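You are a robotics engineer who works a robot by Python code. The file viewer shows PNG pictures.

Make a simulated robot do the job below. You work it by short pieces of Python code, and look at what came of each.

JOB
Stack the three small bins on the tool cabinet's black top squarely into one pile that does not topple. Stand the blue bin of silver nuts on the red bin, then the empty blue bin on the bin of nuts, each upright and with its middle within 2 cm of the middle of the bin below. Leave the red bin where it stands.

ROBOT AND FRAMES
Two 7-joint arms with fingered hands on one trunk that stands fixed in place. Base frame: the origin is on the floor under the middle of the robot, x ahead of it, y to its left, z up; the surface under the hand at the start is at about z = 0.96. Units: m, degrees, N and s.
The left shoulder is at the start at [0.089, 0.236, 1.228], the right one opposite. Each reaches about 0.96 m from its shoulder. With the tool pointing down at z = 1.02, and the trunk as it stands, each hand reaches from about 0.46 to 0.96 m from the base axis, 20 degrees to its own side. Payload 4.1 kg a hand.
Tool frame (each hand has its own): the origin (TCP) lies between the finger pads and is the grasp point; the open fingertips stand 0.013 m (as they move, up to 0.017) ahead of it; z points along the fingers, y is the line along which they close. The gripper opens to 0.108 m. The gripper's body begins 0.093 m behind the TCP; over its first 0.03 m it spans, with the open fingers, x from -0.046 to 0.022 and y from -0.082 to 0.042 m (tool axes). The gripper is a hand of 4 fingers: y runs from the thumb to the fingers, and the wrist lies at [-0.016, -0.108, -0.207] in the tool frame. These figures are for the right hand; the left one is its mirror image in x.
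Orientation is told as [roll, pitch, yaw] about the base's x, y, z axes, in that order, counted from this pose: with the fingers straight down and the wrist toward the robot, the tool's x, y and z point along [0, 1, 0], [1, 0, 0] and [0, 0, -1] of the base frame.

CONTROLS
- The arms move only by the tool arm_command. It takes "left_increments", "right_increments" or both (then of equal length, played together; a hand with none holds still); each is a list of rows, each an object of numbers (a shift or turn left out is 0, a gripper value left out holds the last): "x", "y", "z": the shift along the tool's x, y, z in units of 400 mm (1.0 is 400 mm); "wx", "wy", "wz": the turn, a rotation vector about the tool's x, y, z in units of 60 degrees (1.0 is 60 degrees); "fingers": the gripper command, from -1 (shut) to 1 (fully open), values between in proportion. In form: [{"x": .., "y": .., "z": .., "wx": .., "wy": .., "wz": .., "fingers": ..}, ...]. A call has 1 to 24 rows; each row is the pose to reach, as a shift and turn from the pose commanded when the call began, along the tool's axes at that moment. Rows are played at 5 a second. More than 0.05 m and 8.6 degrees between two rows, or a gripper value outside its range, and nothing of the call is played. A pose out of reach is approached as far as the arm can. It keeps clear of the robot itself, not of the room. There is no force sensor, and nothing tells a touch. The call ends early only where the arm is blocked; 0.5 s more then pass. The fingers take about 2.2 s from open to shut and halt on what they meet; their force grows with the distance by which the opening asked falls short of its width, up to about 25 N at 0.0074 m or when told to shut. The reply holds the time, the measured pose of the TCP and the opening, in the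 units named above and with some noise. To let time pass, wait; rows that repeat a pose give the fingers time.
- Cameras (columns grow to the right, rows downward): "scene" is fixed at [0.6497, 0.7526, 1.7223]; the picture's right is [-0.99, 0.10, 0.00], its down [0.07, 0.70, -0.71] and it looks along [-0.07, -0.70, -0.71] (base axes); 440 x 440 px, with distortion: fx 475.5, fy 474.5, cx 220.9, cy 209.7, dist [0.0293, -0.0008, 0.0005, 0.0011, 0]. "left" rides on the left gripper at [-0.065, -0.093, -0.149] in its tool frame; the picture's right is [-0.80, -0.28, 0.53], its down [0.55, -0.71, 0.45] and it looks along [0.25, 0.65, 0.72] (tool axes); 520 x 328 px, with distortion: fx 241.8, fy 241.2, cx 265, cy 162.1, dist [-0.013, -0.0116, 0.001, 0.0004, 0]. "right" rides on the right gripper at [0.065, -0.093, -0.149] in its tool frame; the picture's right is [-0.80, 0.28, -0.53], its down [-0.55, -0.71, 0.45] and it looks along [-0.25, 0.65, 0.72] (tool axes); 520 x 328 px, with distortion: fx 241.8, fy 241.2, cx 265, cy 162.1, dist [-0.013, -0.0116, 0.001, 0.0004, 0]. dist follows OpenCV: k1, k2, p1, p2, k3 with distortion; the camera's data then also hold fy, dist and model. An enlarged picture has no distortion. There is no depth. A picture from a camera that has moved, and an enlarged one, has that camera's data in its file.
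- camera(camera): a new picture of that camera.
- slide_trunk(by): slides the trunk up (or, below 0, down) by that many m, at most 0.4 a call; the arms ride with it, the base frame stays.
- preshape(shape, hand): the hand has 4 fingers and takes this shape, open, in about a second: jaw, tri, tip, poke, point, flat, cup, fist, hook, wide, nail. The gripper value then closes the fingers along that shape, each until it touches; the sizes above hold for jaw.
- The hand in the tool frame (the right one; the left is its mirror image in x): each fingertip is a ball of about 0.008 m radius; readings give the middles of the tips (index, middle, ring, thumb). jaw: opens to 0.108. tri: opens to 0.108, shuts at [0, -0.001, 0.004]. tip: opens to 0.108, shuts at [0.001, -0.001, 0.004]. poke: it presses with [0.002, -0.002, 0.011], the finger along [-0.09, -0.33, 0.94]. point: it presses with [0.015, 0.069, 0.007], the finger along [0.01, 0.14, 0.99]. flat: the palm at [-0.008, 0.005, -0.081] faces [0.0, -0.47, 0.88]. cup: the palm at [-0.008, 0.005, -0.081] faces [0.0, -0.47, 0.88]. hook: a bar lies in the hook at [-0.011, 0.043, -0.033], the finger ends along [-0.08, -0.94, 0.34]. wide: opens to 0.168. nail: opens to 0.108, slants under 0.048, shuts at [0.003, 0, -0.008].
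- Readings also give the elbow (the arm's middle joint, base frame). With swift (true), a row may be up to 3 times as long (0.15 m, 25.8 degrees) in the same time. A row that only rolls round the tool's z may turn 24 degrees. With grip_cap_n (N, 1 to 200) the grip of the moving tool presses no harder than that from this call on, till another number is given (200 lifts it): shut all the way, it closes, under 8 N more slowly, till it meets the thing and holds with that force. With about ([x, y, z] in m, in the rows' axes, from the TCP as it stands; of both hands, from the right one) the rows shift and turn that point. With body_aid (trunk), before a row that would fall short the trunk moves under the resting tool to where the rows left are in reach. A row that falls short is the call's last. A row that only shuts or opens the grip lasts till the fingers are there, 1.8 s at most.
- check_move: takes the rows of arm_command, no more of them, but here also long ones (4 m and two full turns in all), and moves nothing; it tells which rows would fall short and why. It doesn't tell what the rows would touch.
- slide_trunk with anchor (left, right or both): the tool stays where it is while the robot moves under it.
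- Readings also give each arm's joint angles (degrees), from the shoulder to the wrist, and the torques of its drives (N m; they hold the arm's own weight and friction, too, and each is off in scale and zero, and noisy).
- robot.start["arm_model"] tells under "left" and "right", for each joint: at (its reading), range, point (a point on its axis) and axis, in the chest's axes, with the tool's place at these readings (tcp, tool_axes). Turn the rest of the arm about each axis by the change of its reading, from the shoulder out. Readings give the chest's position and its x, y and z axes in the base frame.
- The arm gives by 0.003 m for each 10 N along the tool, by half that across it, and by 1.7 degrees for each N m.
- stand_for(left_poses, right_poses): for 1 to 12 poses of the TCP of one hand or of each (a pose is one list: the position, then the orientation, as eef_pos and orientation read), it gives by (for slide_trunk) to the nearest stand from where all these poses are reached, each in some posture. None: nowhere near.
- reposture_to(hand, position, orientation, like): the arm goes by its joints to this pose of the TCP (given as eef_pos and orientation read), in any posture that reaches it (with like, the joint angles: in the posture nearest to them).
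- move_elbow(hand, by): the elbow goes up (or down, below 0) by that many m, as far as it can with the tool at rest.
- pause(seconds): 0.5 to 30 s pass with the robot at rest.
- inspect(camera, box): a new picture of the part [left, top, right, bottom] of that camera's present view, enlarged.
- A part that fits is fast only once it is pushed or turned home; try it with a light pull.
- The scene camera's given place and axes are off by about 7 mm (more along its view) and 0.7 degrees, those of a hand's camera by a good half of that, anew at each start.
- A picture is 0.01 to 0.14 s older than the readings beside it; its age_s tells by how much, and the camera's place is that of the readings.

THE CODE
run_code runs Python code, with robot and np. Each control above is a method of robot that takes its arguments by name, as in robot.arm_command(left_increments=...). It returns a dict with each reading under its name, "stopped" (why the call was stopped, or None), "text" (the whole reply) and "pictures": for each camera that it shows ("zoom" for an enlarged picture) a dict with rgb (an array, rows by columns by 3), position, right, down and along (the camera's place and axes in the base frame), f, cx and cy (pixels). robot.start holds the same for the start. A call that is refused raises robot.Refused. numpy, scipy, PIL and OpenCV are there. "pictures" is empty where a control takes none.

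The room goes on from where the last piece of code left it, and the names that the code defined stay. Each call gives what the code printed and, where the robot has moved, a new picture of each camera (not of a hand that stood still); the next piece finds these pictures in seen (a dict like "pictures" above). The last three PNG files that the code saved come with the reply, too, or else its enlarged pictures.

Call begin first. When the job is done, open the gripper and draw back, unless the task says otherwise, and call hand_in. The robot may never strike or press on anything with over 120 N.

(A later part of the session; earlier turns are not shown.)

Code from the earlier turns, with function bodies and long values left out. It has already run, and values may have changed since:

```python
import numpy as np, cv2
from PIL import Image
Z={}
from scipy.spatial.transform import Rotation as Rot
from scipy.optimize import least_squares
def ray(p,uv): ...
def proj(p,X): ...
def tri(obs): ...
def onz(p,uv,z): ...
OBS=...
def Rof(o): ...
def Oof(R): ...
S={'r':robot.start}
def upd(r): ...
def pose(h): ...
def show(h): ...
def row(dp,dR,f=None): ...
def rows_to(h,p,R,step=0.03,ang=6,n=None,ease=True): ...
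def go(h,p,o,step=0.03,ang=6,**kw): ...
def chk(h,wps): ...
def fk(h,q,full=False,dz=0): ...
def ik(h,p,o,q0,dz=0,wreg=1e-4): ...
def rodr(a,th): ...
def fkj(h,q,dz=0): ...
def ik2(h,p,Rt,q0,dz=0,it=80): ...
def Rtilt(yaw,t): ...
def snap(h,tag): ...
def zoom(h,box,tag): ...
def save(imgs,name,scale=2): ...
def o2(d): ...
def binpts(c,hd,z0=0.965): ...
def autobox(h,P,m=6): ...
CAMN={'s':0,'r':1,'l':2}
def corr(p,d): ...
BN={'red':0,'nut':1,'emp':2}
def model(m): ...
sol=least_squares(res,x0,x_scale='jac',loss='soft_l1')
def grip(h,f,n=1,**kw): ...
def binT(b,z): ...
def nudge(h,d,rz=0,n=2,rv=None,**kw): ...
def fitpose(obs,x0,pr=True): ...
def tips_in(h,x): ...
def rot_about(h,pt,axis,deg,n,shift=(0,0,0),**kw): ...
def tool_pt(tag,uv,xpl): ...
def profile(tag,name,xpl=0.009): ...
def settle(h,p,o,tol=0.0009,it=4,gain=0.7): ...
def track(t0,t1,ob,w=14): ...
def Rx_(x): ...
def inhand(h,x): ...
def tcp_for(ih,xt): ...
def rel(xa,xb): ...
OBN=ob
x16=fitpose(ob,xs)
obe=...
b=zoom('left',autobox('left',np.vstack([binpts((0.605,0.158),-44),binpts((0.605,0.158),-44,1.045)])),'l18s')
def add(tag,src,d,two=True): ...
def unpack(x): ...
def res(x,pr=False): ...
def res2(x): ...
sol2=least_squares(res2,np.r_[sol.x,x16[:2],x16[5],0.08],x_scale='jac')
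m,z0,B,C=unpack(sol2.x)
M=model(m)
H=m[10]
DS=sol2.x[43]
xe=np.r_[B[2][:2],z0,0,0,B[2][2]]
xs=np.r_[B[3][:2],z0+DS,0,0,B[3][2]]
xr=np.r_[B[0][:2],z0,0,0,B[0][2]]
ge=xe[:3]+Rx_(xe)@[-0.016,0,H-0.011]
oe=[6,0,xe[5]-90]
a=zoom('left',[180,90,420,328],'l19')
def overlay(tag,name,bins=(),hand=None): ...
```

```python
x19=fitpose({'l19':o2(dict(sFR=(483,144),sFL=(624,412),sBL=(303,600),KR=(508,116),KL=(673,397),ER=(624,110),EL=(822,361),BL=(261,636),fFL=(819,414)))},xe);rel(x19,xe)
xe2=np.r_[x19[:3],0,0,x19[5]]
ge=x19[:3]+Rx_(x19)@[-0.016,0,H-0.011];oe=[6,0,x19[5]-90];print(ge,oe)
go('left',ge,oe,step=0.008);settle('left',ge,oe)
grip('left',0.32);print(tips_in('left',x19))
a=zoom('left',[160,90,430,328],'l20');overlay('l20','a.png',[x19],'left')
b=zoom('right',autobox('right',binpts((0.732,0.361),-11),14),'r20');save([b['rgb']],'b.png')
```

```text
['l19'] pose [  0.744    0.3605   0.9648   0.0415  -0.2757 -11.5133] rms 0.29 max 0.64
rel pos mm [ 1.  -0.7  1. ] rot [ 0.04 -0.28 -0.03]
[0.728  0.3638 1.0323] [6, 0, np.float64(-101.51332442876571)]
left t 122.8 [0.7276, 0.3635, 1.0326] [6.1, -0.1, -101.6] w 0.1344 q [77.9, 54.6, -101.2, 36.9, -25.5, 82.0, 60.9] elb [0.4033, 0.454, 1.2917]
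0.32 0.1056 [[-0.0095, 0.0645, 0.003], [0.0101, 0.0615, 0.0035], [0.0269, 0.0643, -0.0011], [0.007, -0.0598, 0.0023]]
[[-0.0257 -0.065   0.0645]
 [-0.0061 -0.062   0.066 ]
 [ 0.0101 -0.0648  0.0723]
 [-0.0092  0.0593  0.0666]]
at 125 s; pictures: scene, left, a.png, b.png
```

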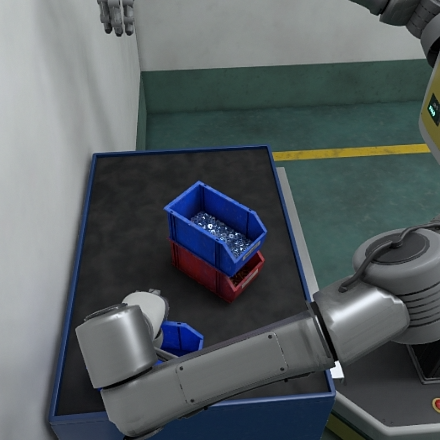

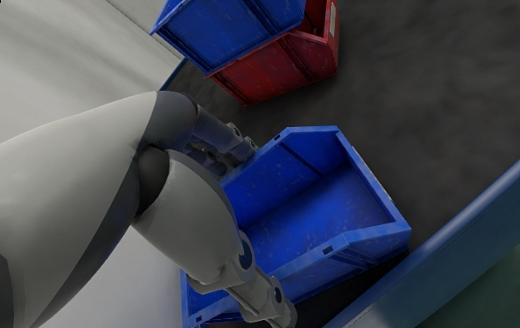

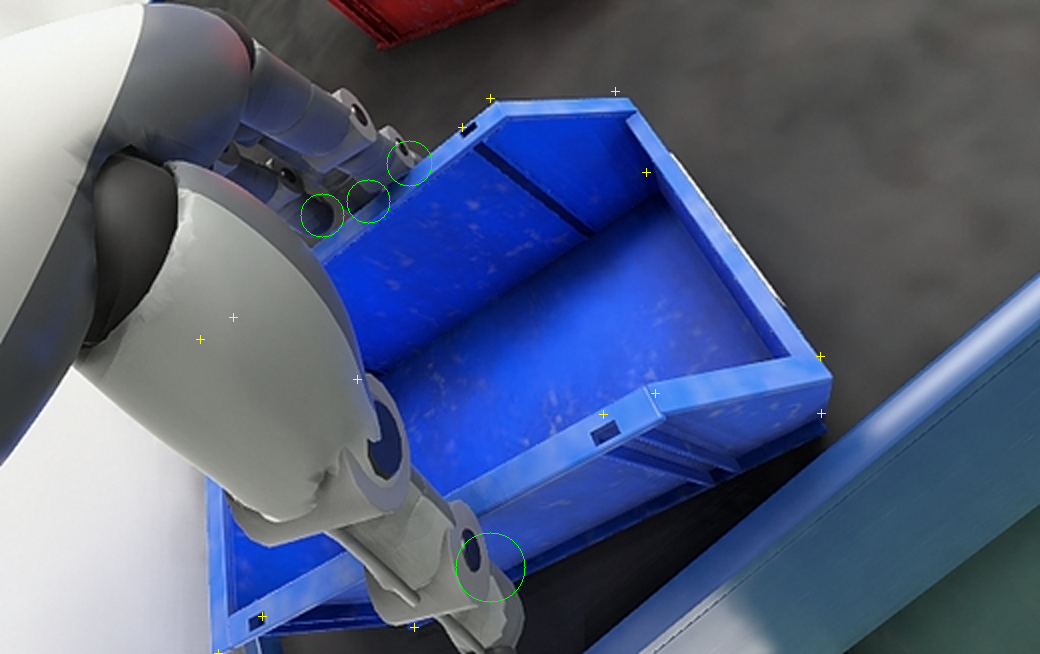

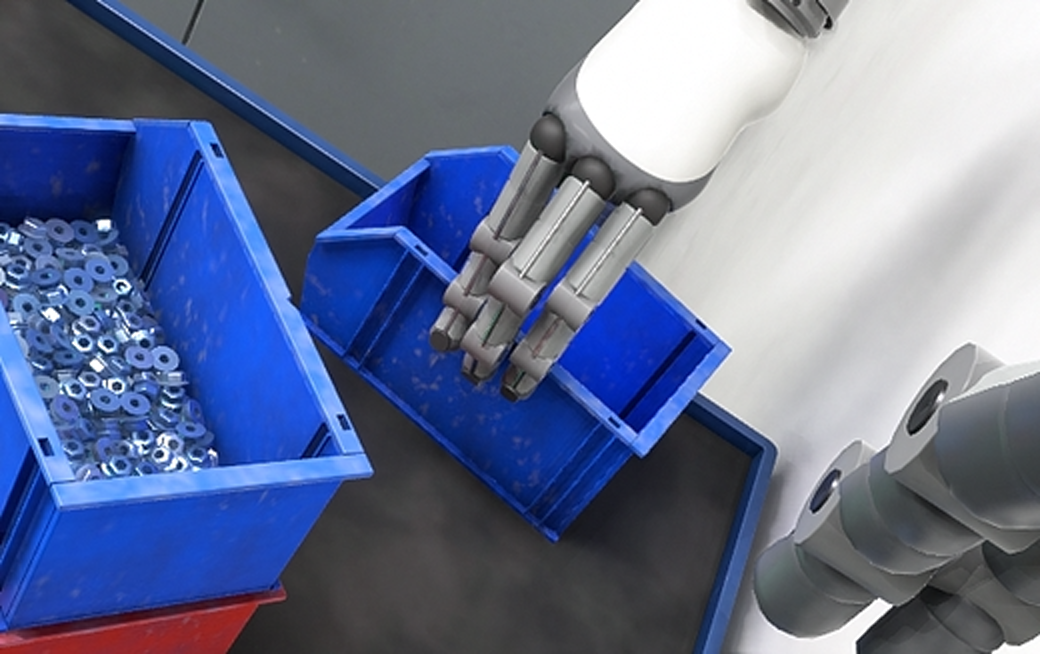

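```python
x20=fitpose({'l20':o2(dict(sFR=(468,129),sFL=(605,432),sBL=(257,622),KR=(497,101),KL=(663,415),ER=(628,98),EL=(831,375),fFL=(827,430)))},xe);rel(x20,x19)
print(Z['l20']['position'],Z['l20']['age_s'])
upd(robot.pause(seconds=1));show('left');print(S['r']['left_fingertips'])
a=zoom('left',[160,90,430,328],'l21');overlay('l21','a.png',[x19],'left');print(a['position'])
```

```text
['l20'] pose [  0.7445   0.3629   0.966    0.0071  -0.6413 -12.9752] rms 0.38 max 0.93
rel pos mm [-0.1  2.4  1.2] rot [-0.04 -0.37 -1.46]
[0.6665 0.4722 1.1745] 0.034
left t 125.6 [0.7274, 0.3634, 1.0328] [6.1, -0.1, -101.6] w 0.104 q [77.9, 54.6, -101.2, 36.9, -25.5, 82.0, 60.9] elb [0.4033, 0.454, 1.2917]
[[-0.0091, 0.0586, 0.0037], [0.0102, 0.0631, 0.0041], [0.0269, 0.0643, -0.0011], [0.0076, -0.0628, 0.0012]]
[0.6666 0.4722 1.1743]
at 126 s; pictures: scene, left, a.png
```

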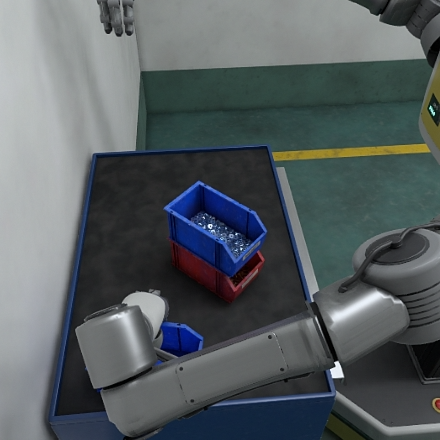

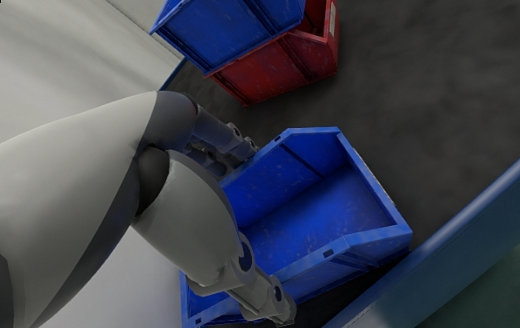

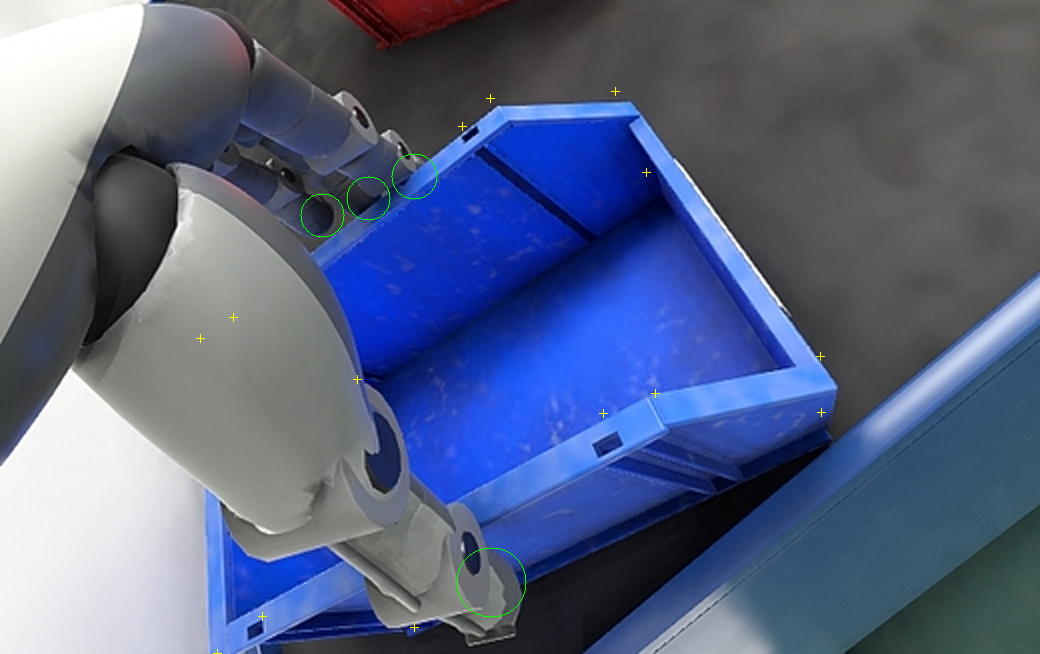

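```python
ob21=o2(dict(sFR=(471,134),sFL=(607,443),sBL=(255,629),KR=(500,106),KL=(667,427),ER=(631,102),EL=(837,387),fFL=(832,440)))
x21=fitpose({'l21':ob21},xe);rel(x21,x19)
grip('left',0.55);upd(robot.pause(seconds=0.5))
a=zoom('left',[160,90,430,328],'l22');o22,d=track('l21','l22',ob21);print(d.T);x22=fitpose({'l22':o22},xe)
x22=np.r_[x22[:2],x19[2],0,0,x22[5]]
ge=x22[:3]+Rx_(x22)@[-0.016,0,H-0.008];oe=[5,0,x22[5]-90];print(ge,oe)
go('left',ge,oe,step=0.004,ang=1.5);settle('left',ge,oe);print(tips_in('left',x22))
a=zoom('left',[160,90,430,328],'l23');overlay('l23','a.png',[x22],'left')
```

```text
['l21'] pose [  0.7451   0.3649   0.966    0.1899  -0.6202 -13.3491] rms 0.3 max 0.55
rel pos mm [0.2 4.5 1.2] rot [ 0.14 -0.35 -1.84]
0.55 0.1318 [[-0.0091, 0.0725, -0.003], [0.0101, 0.0736, -0.0023], [0.0276, 0.0729, -0.0061], [0.0086, -0.072, -0.0044]]
[[-0.0808 -0.1798 -0.1859 -0.0604 -0.2426 -0.156  -0.2229  0.0663]
 [-0.2774 -0.3774 -0.2604 -0.2117 -0.396  -0.2942 -0.3428 -0.4266]]
['l22'] pose [  0.745    0.3651   0.9659   0.2346  -0.5858 -13.3431] rms 0.29 max 0.53
[0.7294 0.3687 1.0353] [5, 0, np.float64(-103.34309872641053)]
left t 131.9 [0.729, 0.3691, 1.0352] [4.8, 0.1, -103.3] w 0.1327 q [78.0, 52.2, -102.4, 31.4, -25.2, 86.5, 58.9] elb [0.4121, 0.4425, 1.2871]
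[[-0.025  -0.0724  0.0721]
 [-0.0066 -0.0734  0.0734]
 [ 0.0105 -0.0727  0.0787]
 [-0.0084  0.0722  0.0757]]
at 132 s; pictures: scene, left, a.png
```

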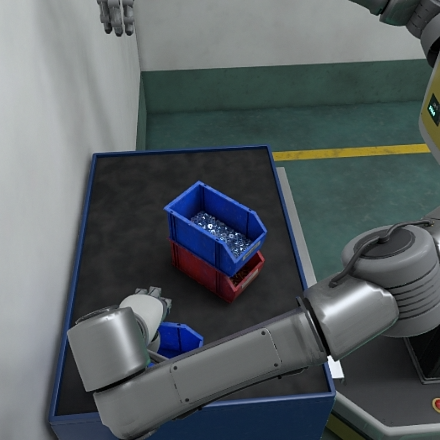

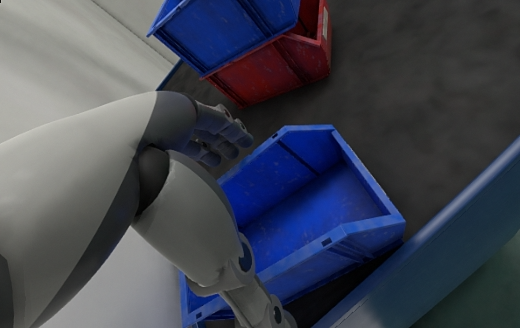

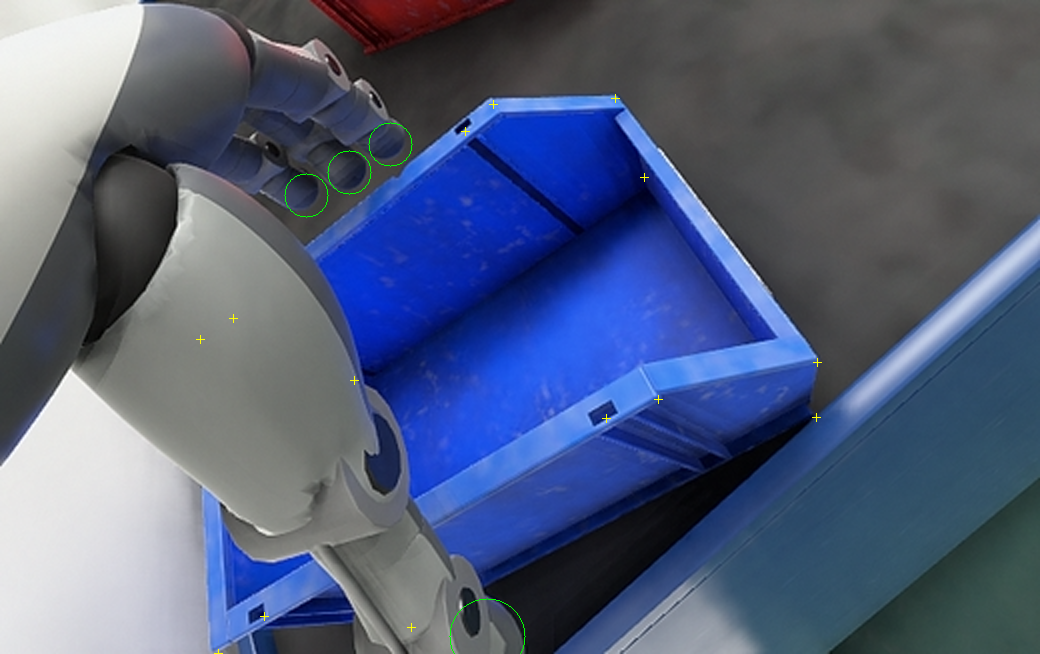

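```python
grip('left',-1);upd(robot.pause(seconds=1.5));show('left');print(S['r']['left_fingertips']);print(tips_in('left',x22))
a=zoom('left',[160,90,430,328],'l24');overlay('l24','a.png',[x22],'left')
b=zoom('right',autobox('right',binpts((0.732,0.361),-11),14),'r24');save([b['rgb']],'b.png')
```

```text
-1 0.0997 [[-0.0082, 0.0575, 0.0041], [0.0094, 0.0484, 0.0046], [0.0264, 0.0536, 0.0004], [0.0087, -0.0622, 0.0015]]
left t 135.3 [0.7282, 0.368, 1.0348] [4.9, -0.1, -103.3] w 0.0987 q [77.9, 52.2, -102.2, 31.4, -25.1, 86.6, 58.9] elb [0.4121, 0.4425, 1.2871]
[[-0.0077, 0.0512, 0.005], [0.0095, 0.0494, 0.004], [0.0271, 0.0528, 0.0006], [0.0074, -0.058, 0.0031]]
[[-0.0242 -0.0522  0.0645]
 [-0.0072 -0.0504  0.0669]
 [ 0.0101 -0.0538  0.0718]
 [-0.0094  0.057   0.0675]]
at 135 s; pictures: scene, left, a.png, b.png
```

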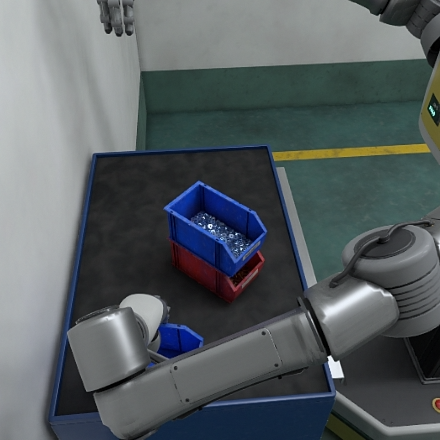

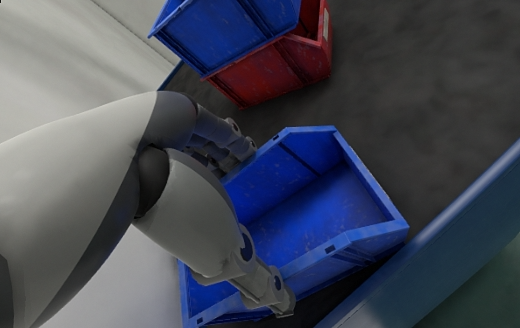

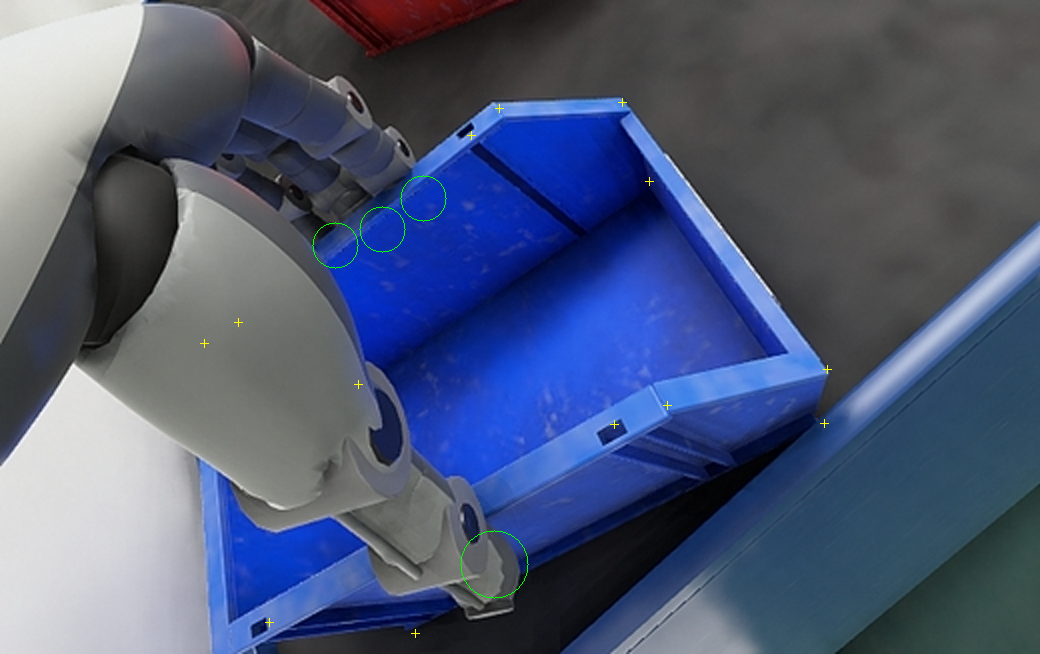

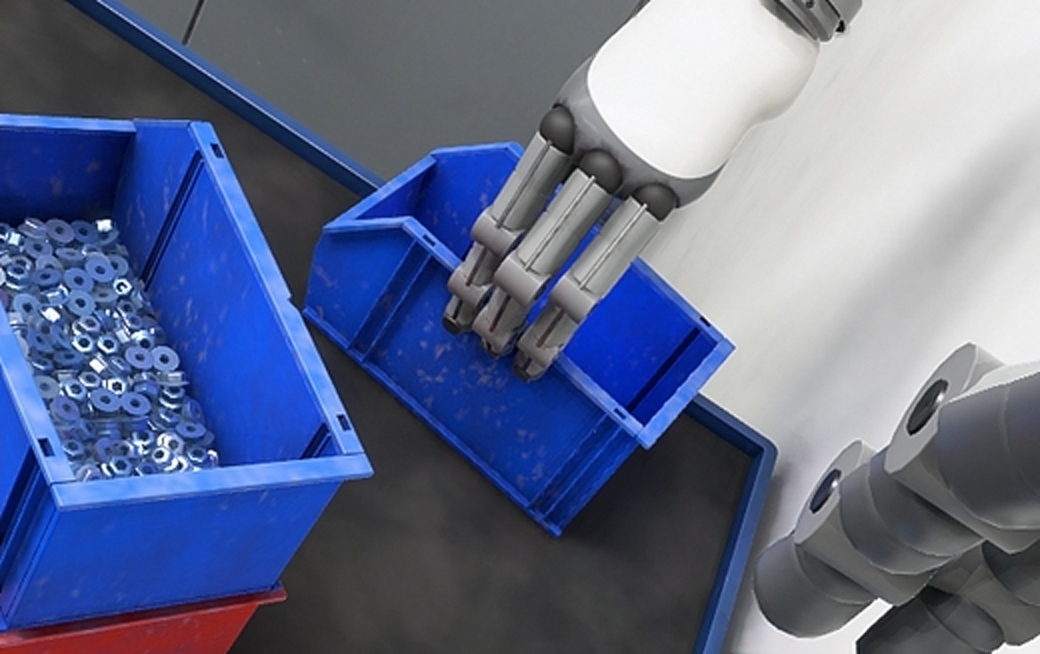

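```python
ob24=o2(dict(sFR=(465,131),sFL=(612,432),sBL=(261,628),KR=(494,101),KL=(669,414),ER=(622,98),EL=(826,371)))
x24=fitpose({'l24':ob24},x22);ih0=inhand('left',x24)
nudge('left',[0,0,0.02],n=7);upd(robot.pause(seconds=1.0));show('left');print(S['r']['left_fingertips'])
a=zoom('left',[160,90,430,328],'l25');o25,d=track('l24','l25',ob24);print(d.T);x25=fitpose({'l25':o25},x22);overlay('l25','a.png',[x25],'left')
b=zoom('right',autobox('right',binpts((0.732,0.361),-11,0.985),14),'r25');overlay('r25','b.png',[x25])
```

```text
['l24'] pose [  0.745    0.3643   0.9684  -1.6075  -0.2731 -13.8009] rms 0.42 max 1.01
left t 138.2 [0.7285, 0.3681, 1.0545] [4.8, -0.3, -103.2] w 0.0988 q [79.4, 53.0, -102.0, 32.0, -25.4, 87.7, 60.0] elb [0.4136, 0.447, 1.2974]
[[-0.0077, 0.0512, 0.005], [0.0095, 0.0494, 0.004], [0.0271, 0.0528, 0.0006], [0.0074, -0.058, 0.0031]]
[[-0.6203  0.4575  2.2122 -0.3553  0.4695 -0.0442  0.8712]
 [-0.1475  0.2034  0.2867 -0.5343  0.2925 -1.1892 -0.5825]]
['l25'] pose [  0.7452   0.3635   0.9868  -2.2211   0.2547 -13.8119] rms 0.44 max 1.04
at 138 s; pictures: scene, left, a.png, b.png
```

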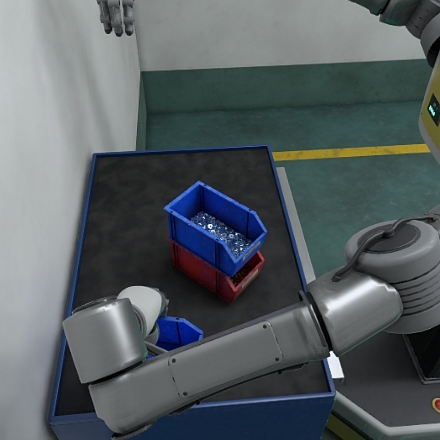

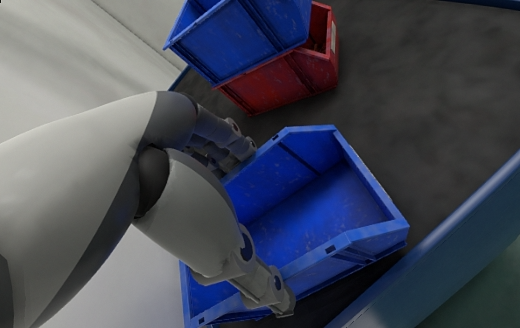

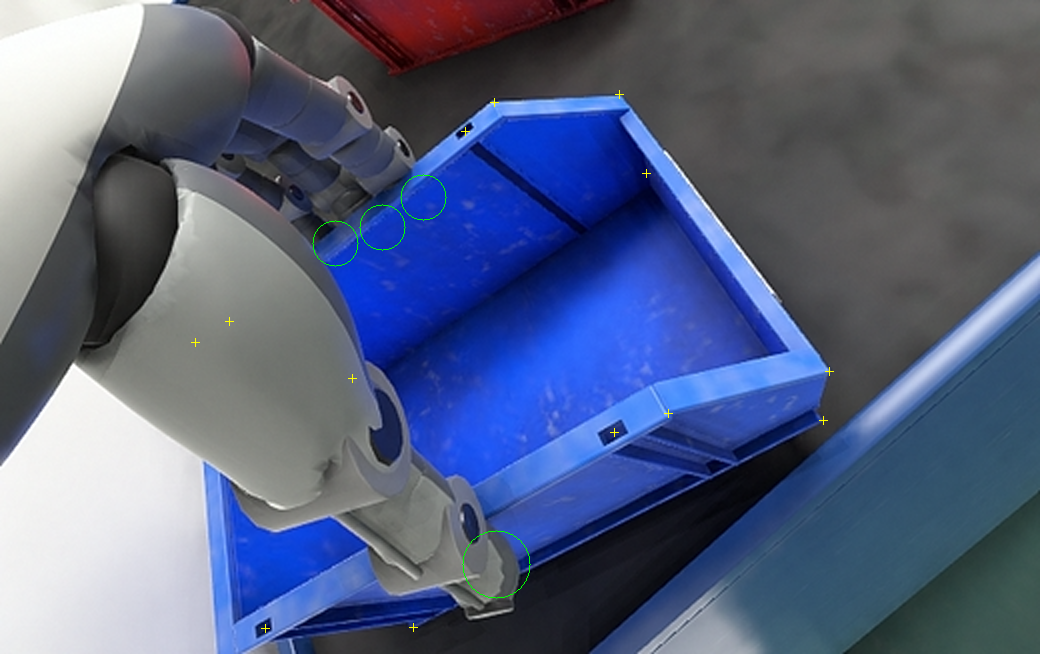

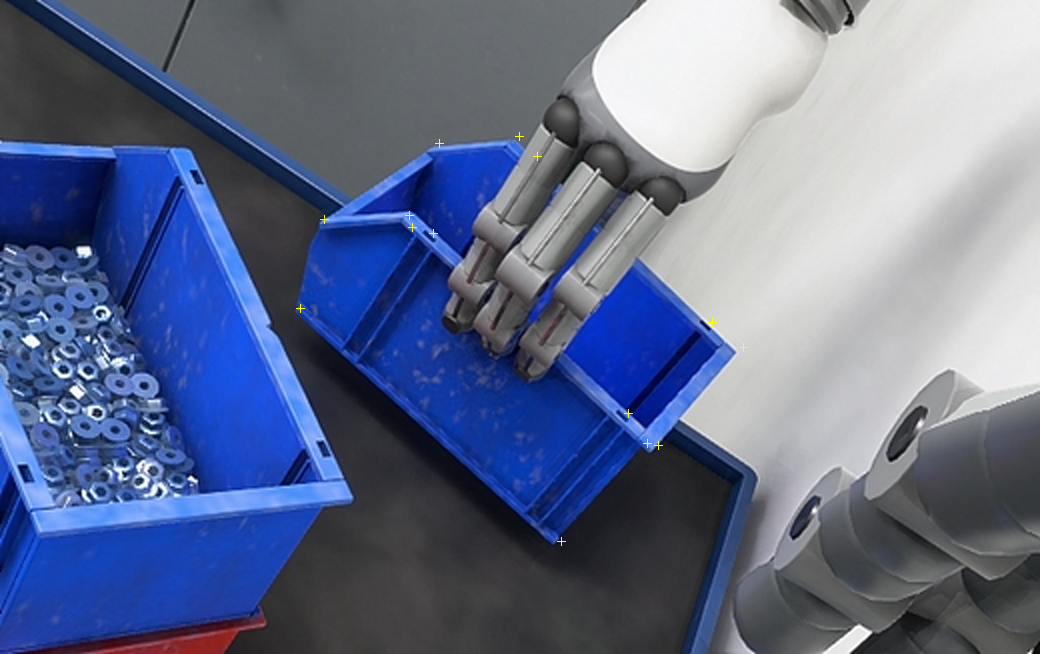

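```python
ih=inhand('left',x25)
up=np.r_[x25[0]-0.025,x25[1],xs[2]+DS+0.035,0,0,x25[5]-3]
p,Rt=tcp_for(ih,up);print(p,Oof(Rt))
xt=xs+[0,0,DS+0.03,0,0,0];p2,Rt2=tcp_for(ih,xt);print(p2,Oof(Rt2))
r=chk('left',[(p,Oof(Rt)),(p2,Oof(Rt2))])
if 'every row' in r['text']:
    go('left',p,Rt,step=0.02);show('left')
    if pose('left')[0][2]>p[2]-0.005:
        upd(robot.arm_command(left_increments=rows_to('left',p2,Rt2,n=20)));show('left')
a=zoom('left',[160,90,430,328],'l26');o26,d=track('l25','l26',o25);print(d.T);x26=fitpose({'l26':o26},xt);rel(x26,xs);overlay('l26','a.png',[xs],'left')
b=zoom('right',autobox('right',np.vstack([binpts((0.605,0.158),-44,1.15),binpts((0.605,0.158),-44,1.045)]),5),'r26');save([b['rgb']],'b.png')
```

```text
[0.7027 0.3665 1.2285] [   5.0784    1.9182 -106.201 ]
[0.6001 0.1604 1.2235] [   5.0784    1.9182 -133.6106]
every row is in reach
left fingertips at the last pose, as now bent (base frame): [[0.558, 0.129, 1.214], [0.572, 0.119, 1.217], [0.581, 0.103, 1.221], [0.644, 0.197, 1.222]]
left t 141.5 [0.6996, 0.3666, 1.2289] [5.2, 2.1, -106.2] w 0.0984 q [96.4, 61.5, -104.8, 40.9, -27.9, 96.3, 68.2] elb [0.3849, 0.4613, 1.4055]
left t 146.7 [0.6023, 0.1603, 1.2219] [5.0, 1.9, -133.6] w 0.0936 q [100.7, 58.5, -97.7, 75.2, -32.4, 85.7, 73.4] elb [0.3946, 0.4358, 1.4307]
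[[  61.9506    0.3227  -29.7782  -18.5005    0.4372 -129.0653   20.6103]
 [ -87.4153    2.4169   32.9019  -61.0421    2.2641  -59.9161   22.4971]]
['l26'] pose [  0.607    0.1527   1.2018 -12.4217  -1.5523 -44.4606] rms 20.68 max 56.6
rel pos mm [ -7.2  -2.8 157. ] rot [-12.42  -1.55  -0.24]
at 147 s; pictures: scene, left, a.png, b.png
```

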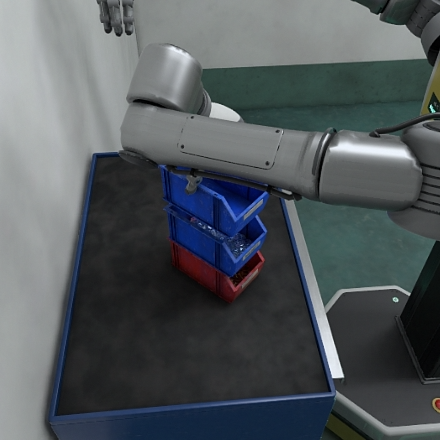

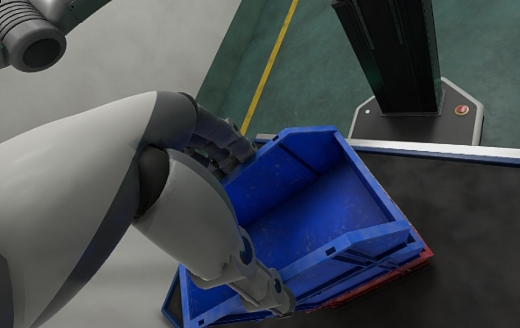

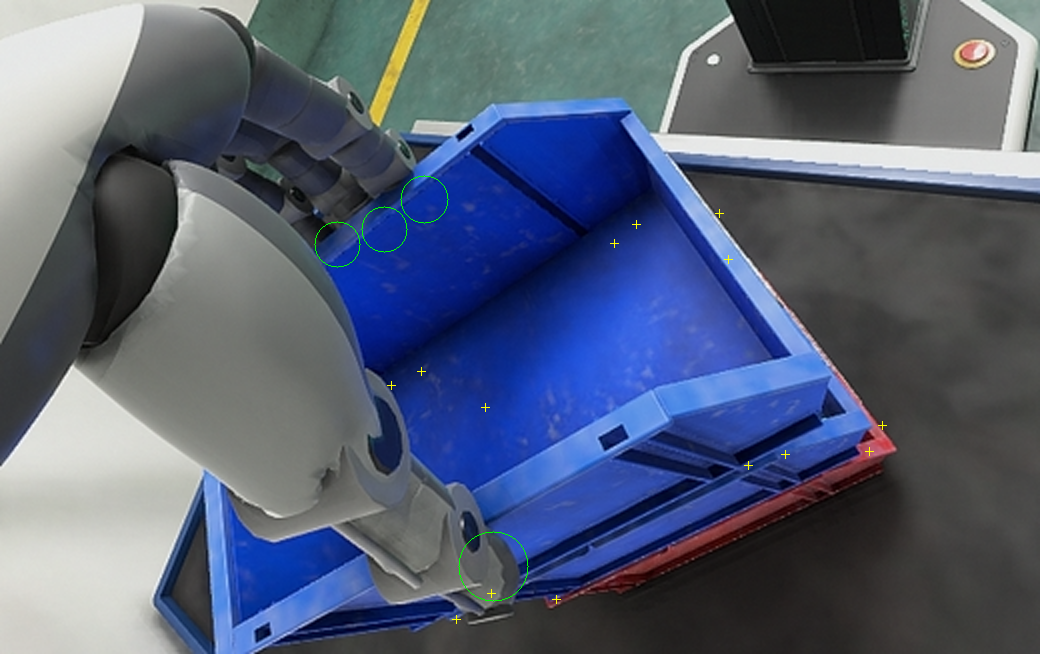

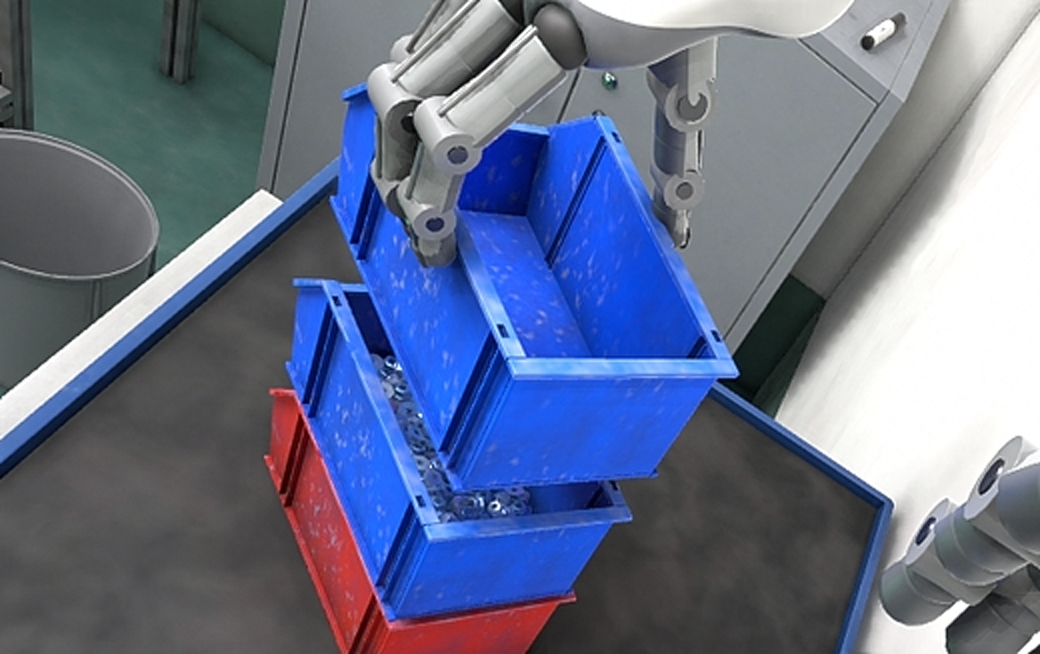

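```python
obe={'l26':o2(dict(sFR=(464,131),sFL=(612,436),sBL=(262,632),KR=(494,103),KL=(668,418),ER=(622,98),EL=(827,376),fFL=(822,422))),
'r26':o2(dict(sBR=(503,331),sBL=(716,337),sFL=(614,136),BR=(513,376),BL=(738,374),KL=(609,118),ER=(342,96),fFR=(330,198),fBR=(456,491),fBL=(657,476)))}
obs_={'r26':o2(dict(sFR=(338,301),sBR=(421,502),BR=(428,541),BL=(632,518),KR=(324,281),ER=(293,283),fFR=(286,363),fBR=(390,621)))}
x26l=fitpose({'l26':obe['l26']},xt);rel(x26l,xs)
x26r=fitpose({'r26':obe['r26']},xt);xs26=fitpose(obs_,xs);rel(x26r,xs26);rel(xs26,xs)
a=zoom('scene',[150,155,280,285],'s26');overlay('s26','a.png',[xs]);save([a['rgb']],'b.png')
```

```text
['l26'] pose [  0.6174   0.1496   1.1537   0.0328  -0.001  -44.1521] rms 0.4 max 1.05
rel pos mm [  2.4   2.2 108.9] rot [ 0.03 -0.    0.07]
['r26'] pose [  0.6164   0.155    1.1514   0.242    0.6989 -44.0064] rms 0.63 max 1.91
['r26'] pose [  0.6141   0.1515   1.0445   0.1394   0.2798 -44.3082] rms 0.41 max 0.78
rel pos mm [ -1.4   4.3 106.8] rot [0.1  0.42 0.3 ]
rel pos mm [-1.3  1.3 -0.3] rot [ 0.14  0.28 -0.09]
at 147 s; pictures: a.png, b.png
```

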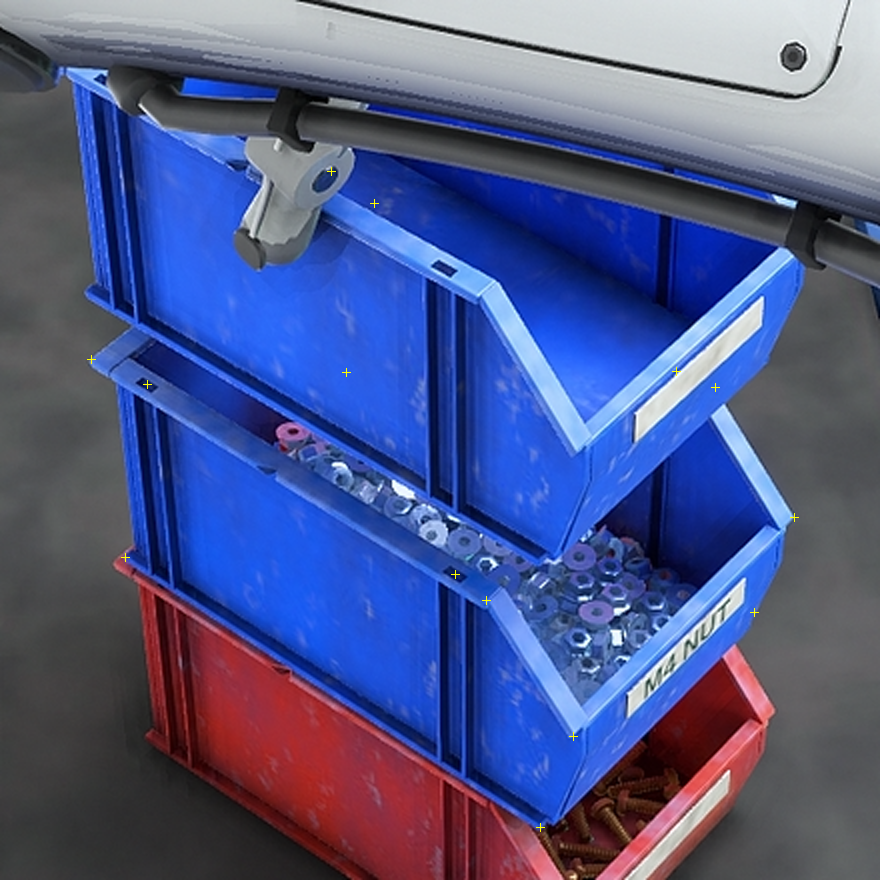

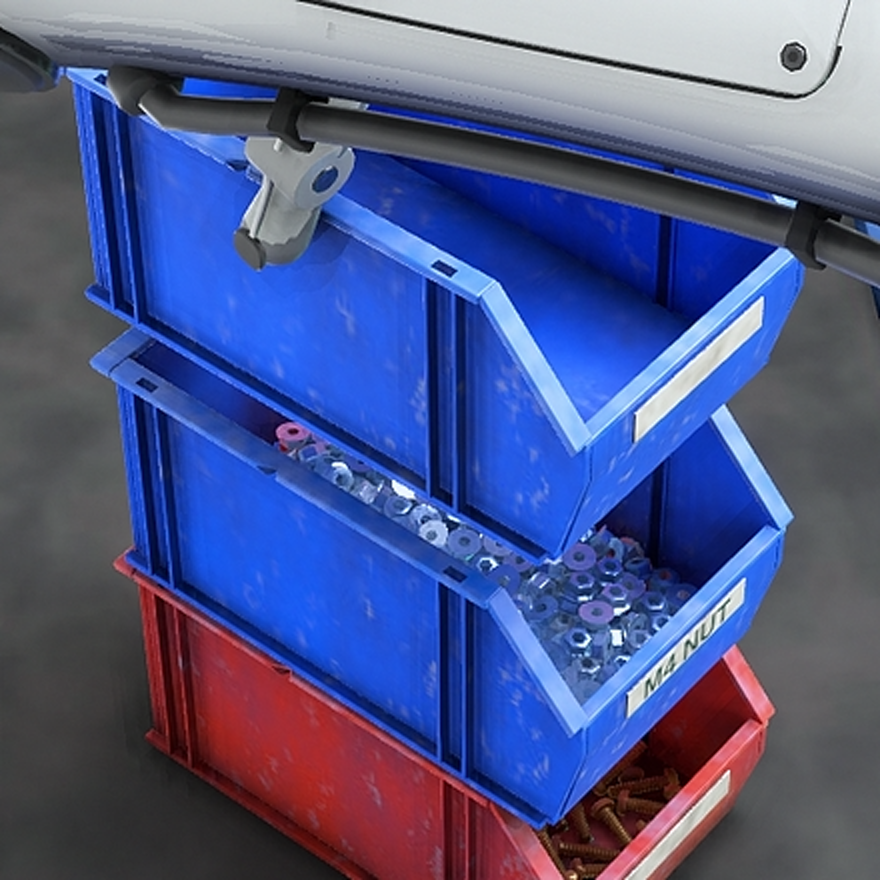

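```python
obe['s26']=o2(dict(sFL=(444,268),KL=(478,297),EL=(576,450),fBL=(85,296),fFL=(537,559),sBL=(100,80)))
obs_['s26']=o2(dict(sBL=(147,385),sFL=(455,574),BL=(90,363),KL=(486,602),EL=(572,736),ER=(793,517),fBL=(124,560),fFL=(538,829)))
x26=fitpose({k:obe[k] for k in('r26','s26')},xt);xs26=fitpose(obs_,xs);rel(x26,xs26)
Rs=Rx_(xs);d=Rs.T@(x26[:3]-xs26[:3]);print(d)
mv=Rs@(np.array([0.0005,0,DS+0.007])-d);print(mv)
nudge('left',mv,n=7);show('left')
a=zoom('scene',[150,155,280,285],'s27');b=zoom('right',autobox('right',np.vstack([binpts((0.605,0.158),-44,1.13),binpts((0.605,0.158),-44,1.045)]),3),'r27');c=zoom('left',[270,190,440,328],'l27')
save([a['rgb']],'a.png');save([b['rgb']],'b.png');save([c['rgb']],'c.png')
```

```text
['r26', 's26'] pose [  0.6167   0.1532   1.1528   0.2222   0.5468 -44.0835] rms 0.66 max 2.2
['r26', 's26'] pose [  0.6143   0.151    1.0452   0.1527   0.2738 -44.2855] rms 0.37 max 0.85
rel pos mm [ -0.4   3.6 107.6] rot [0.07 0.27 0.2 ]
[0.0002 0.0033 0.1076]
[-0.002  -0.0026 -0.0196]
left t 148.6 [0.6009, 0.1584, 1.2023] [5.0, 1.9, -133.6] w 0.093 q [100.2, 58.5, -99.3, 76.7, -32.2, 83.3, 72.5] elb [0.3948, 0.4355, 1.4281]
at 149 s; pictures: scene, left, a.png, b.png, c.png
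```

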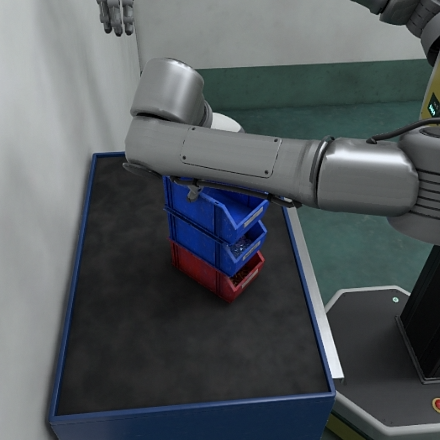

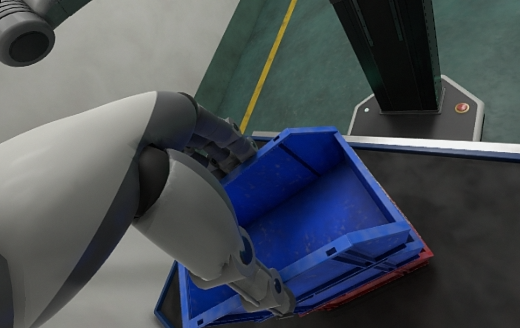

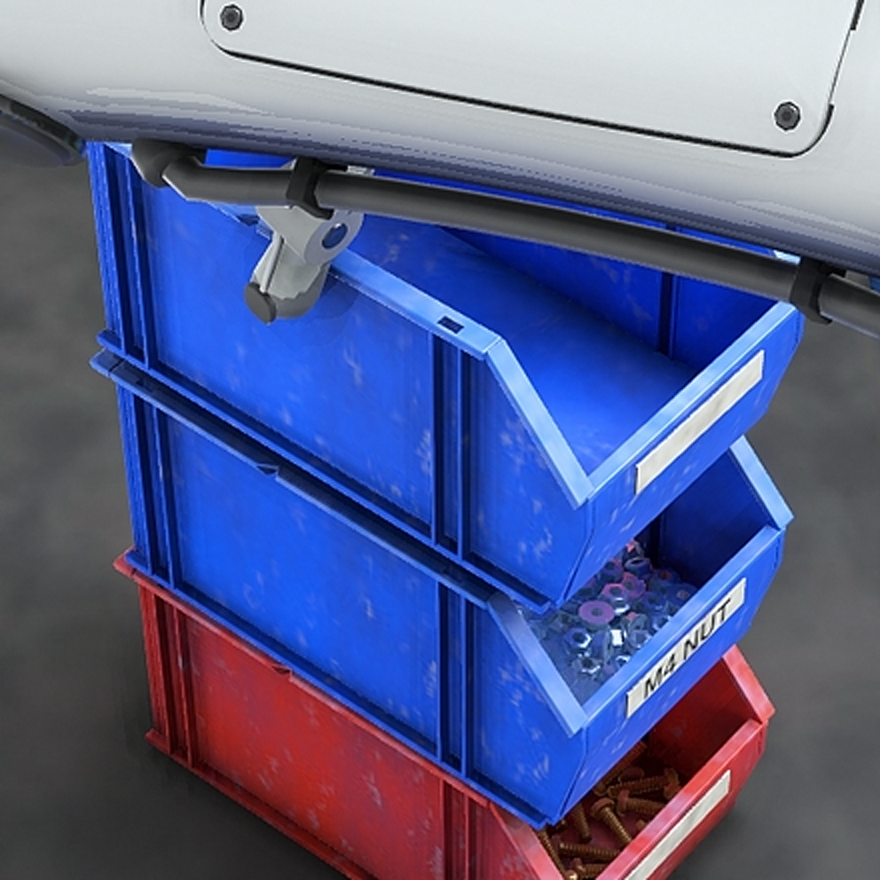

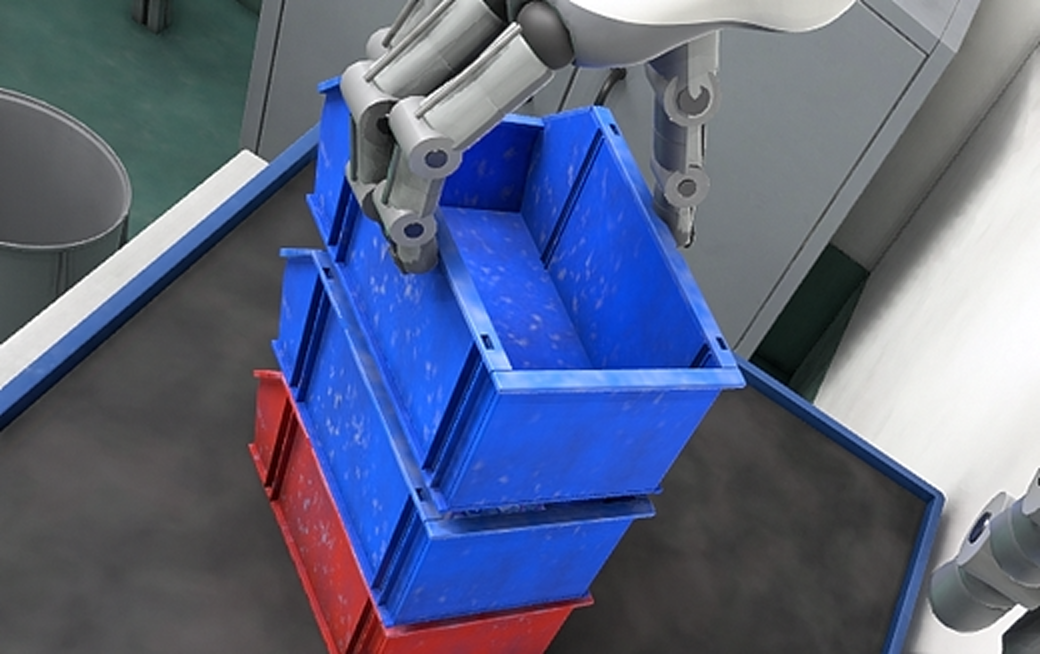

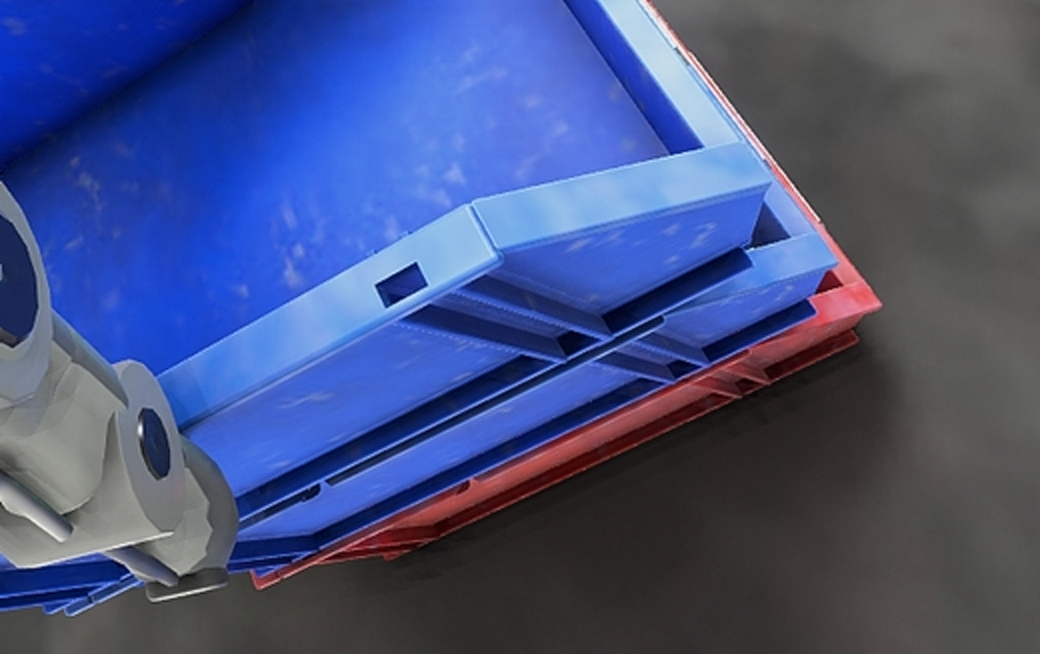

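```python
obe={'s27':o2(dict(sFL=(450,324),KL=(485,353),EL=(579,505),fBL=(97,338),fFL=(541,613))),
'r27':o2(dict(sBR=(487,342),sBL=(722,343),sFL=(615,129),BR=(497,388),BL=(746,385),KL=(607,108),ER=(318,86),fFR=(306,198),fBR=(440,514),fBL=(662,493))),
'l27':o2(dict(sFL=(401,286),KL=(498,257),EL=(772,183),fFL=(753,265)))}
obs2={'s27':obs_['s26'],'r27':o2(dict(sFR=(329,273),sBR=(421,495),BR=(429,535),BL=(655,512),KR=(311,252),ER=(279,252),fFR=(272,342),fBR=(386,628))),
'l27':o2(dict(KL=(665,321),EL=(838,263),fFL=(817,313)))}
for ks in [('s27','r27'),('s27','r27','l27')]:
    x27=fitpose({k:obe[k] for k in ks},xt);xs27=fitpose({k:obs2[k] for k in ks},xs);rel(x27,xs27)
print(S['r']['left_joint torques'])
```

```text
['s27', 'r27'] pose [  0.6152   0.1512   1.1338   0.2117  -0.1826 -44.3689] rms 0.39 max 1.05
['s27', 'r27'] pose [  0.6142   0.1507   1.0451   0.1018   0.0769 -44.2926] rms 0.42 max 1.27
rel pos mm [ 0.2  1.3 88.7] rot [ 0.11 -0.26 -0.08]
['s27', 'r27', 'l27'] pose [  0.6153   0.1502   1.1343   0.0338  -0.2597 -44.3324] rms 0.63 max 1.62
['s27', 'r27', 'l27'] pose [  0.6142   0.1498   1.0453  -0.2104  -0.0946 -44.3759] rms 0.74 max 2.17
rel pos mm [ 0.6  0.7 89. ] rot [ 0.24 -0.17  0.04]
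[25.09, 5.73, 9.22, -3.1, 1.56, 0.17, 0.13]
at 149 s; pictures: none, as the robot has not moved
```

```python
nudge('left',Rs@[0,-0.0008,-0.0055],n=4);show('left');print(S['r']['left_joint torques'])
nudge('left',[0,0,-0.004],n=4);show('left');print(S['r']['left_joint torques'])
a=zoom('scene',[150,155,280,285],'s28');b=zoom('right',autobox('right',np.vstack([binpts((0.605,0.158),-44,1.13),binpts((0.605,0.158),-44,1.045)]),3),'r28')
save([a['rgb']],'a.png');save([b['rgb']],'b.png')
```

```text
left t 149.9 [0.5993, 0.1567, 1.1959] [5.0, 1.9, -133.6] w 0.0929 q [99.8, 58.4, -99.3, 77.2, -32.5, 82.6, 72.5] elb [0.3995, 0.4358, 1.4255]
[25.88, 5.36, 8.96, -3.1, 1.67, 0.2, 0.09]
left t 151.2 [0.5982, 0.1571, 1.1935] [5.0, 1.8, -133.6] w 0.0932 q [99.5, 58.4, -99.3, 77.4, -32.6, 82.2, 72.4] elb [0.3988, 0.4381, 1.4226]
[24.86, 5.58, 8.91, -3.09, 1.57, 0.14, 0.13]
at 151 s; pictures: scene, left, a.png, b.png
```

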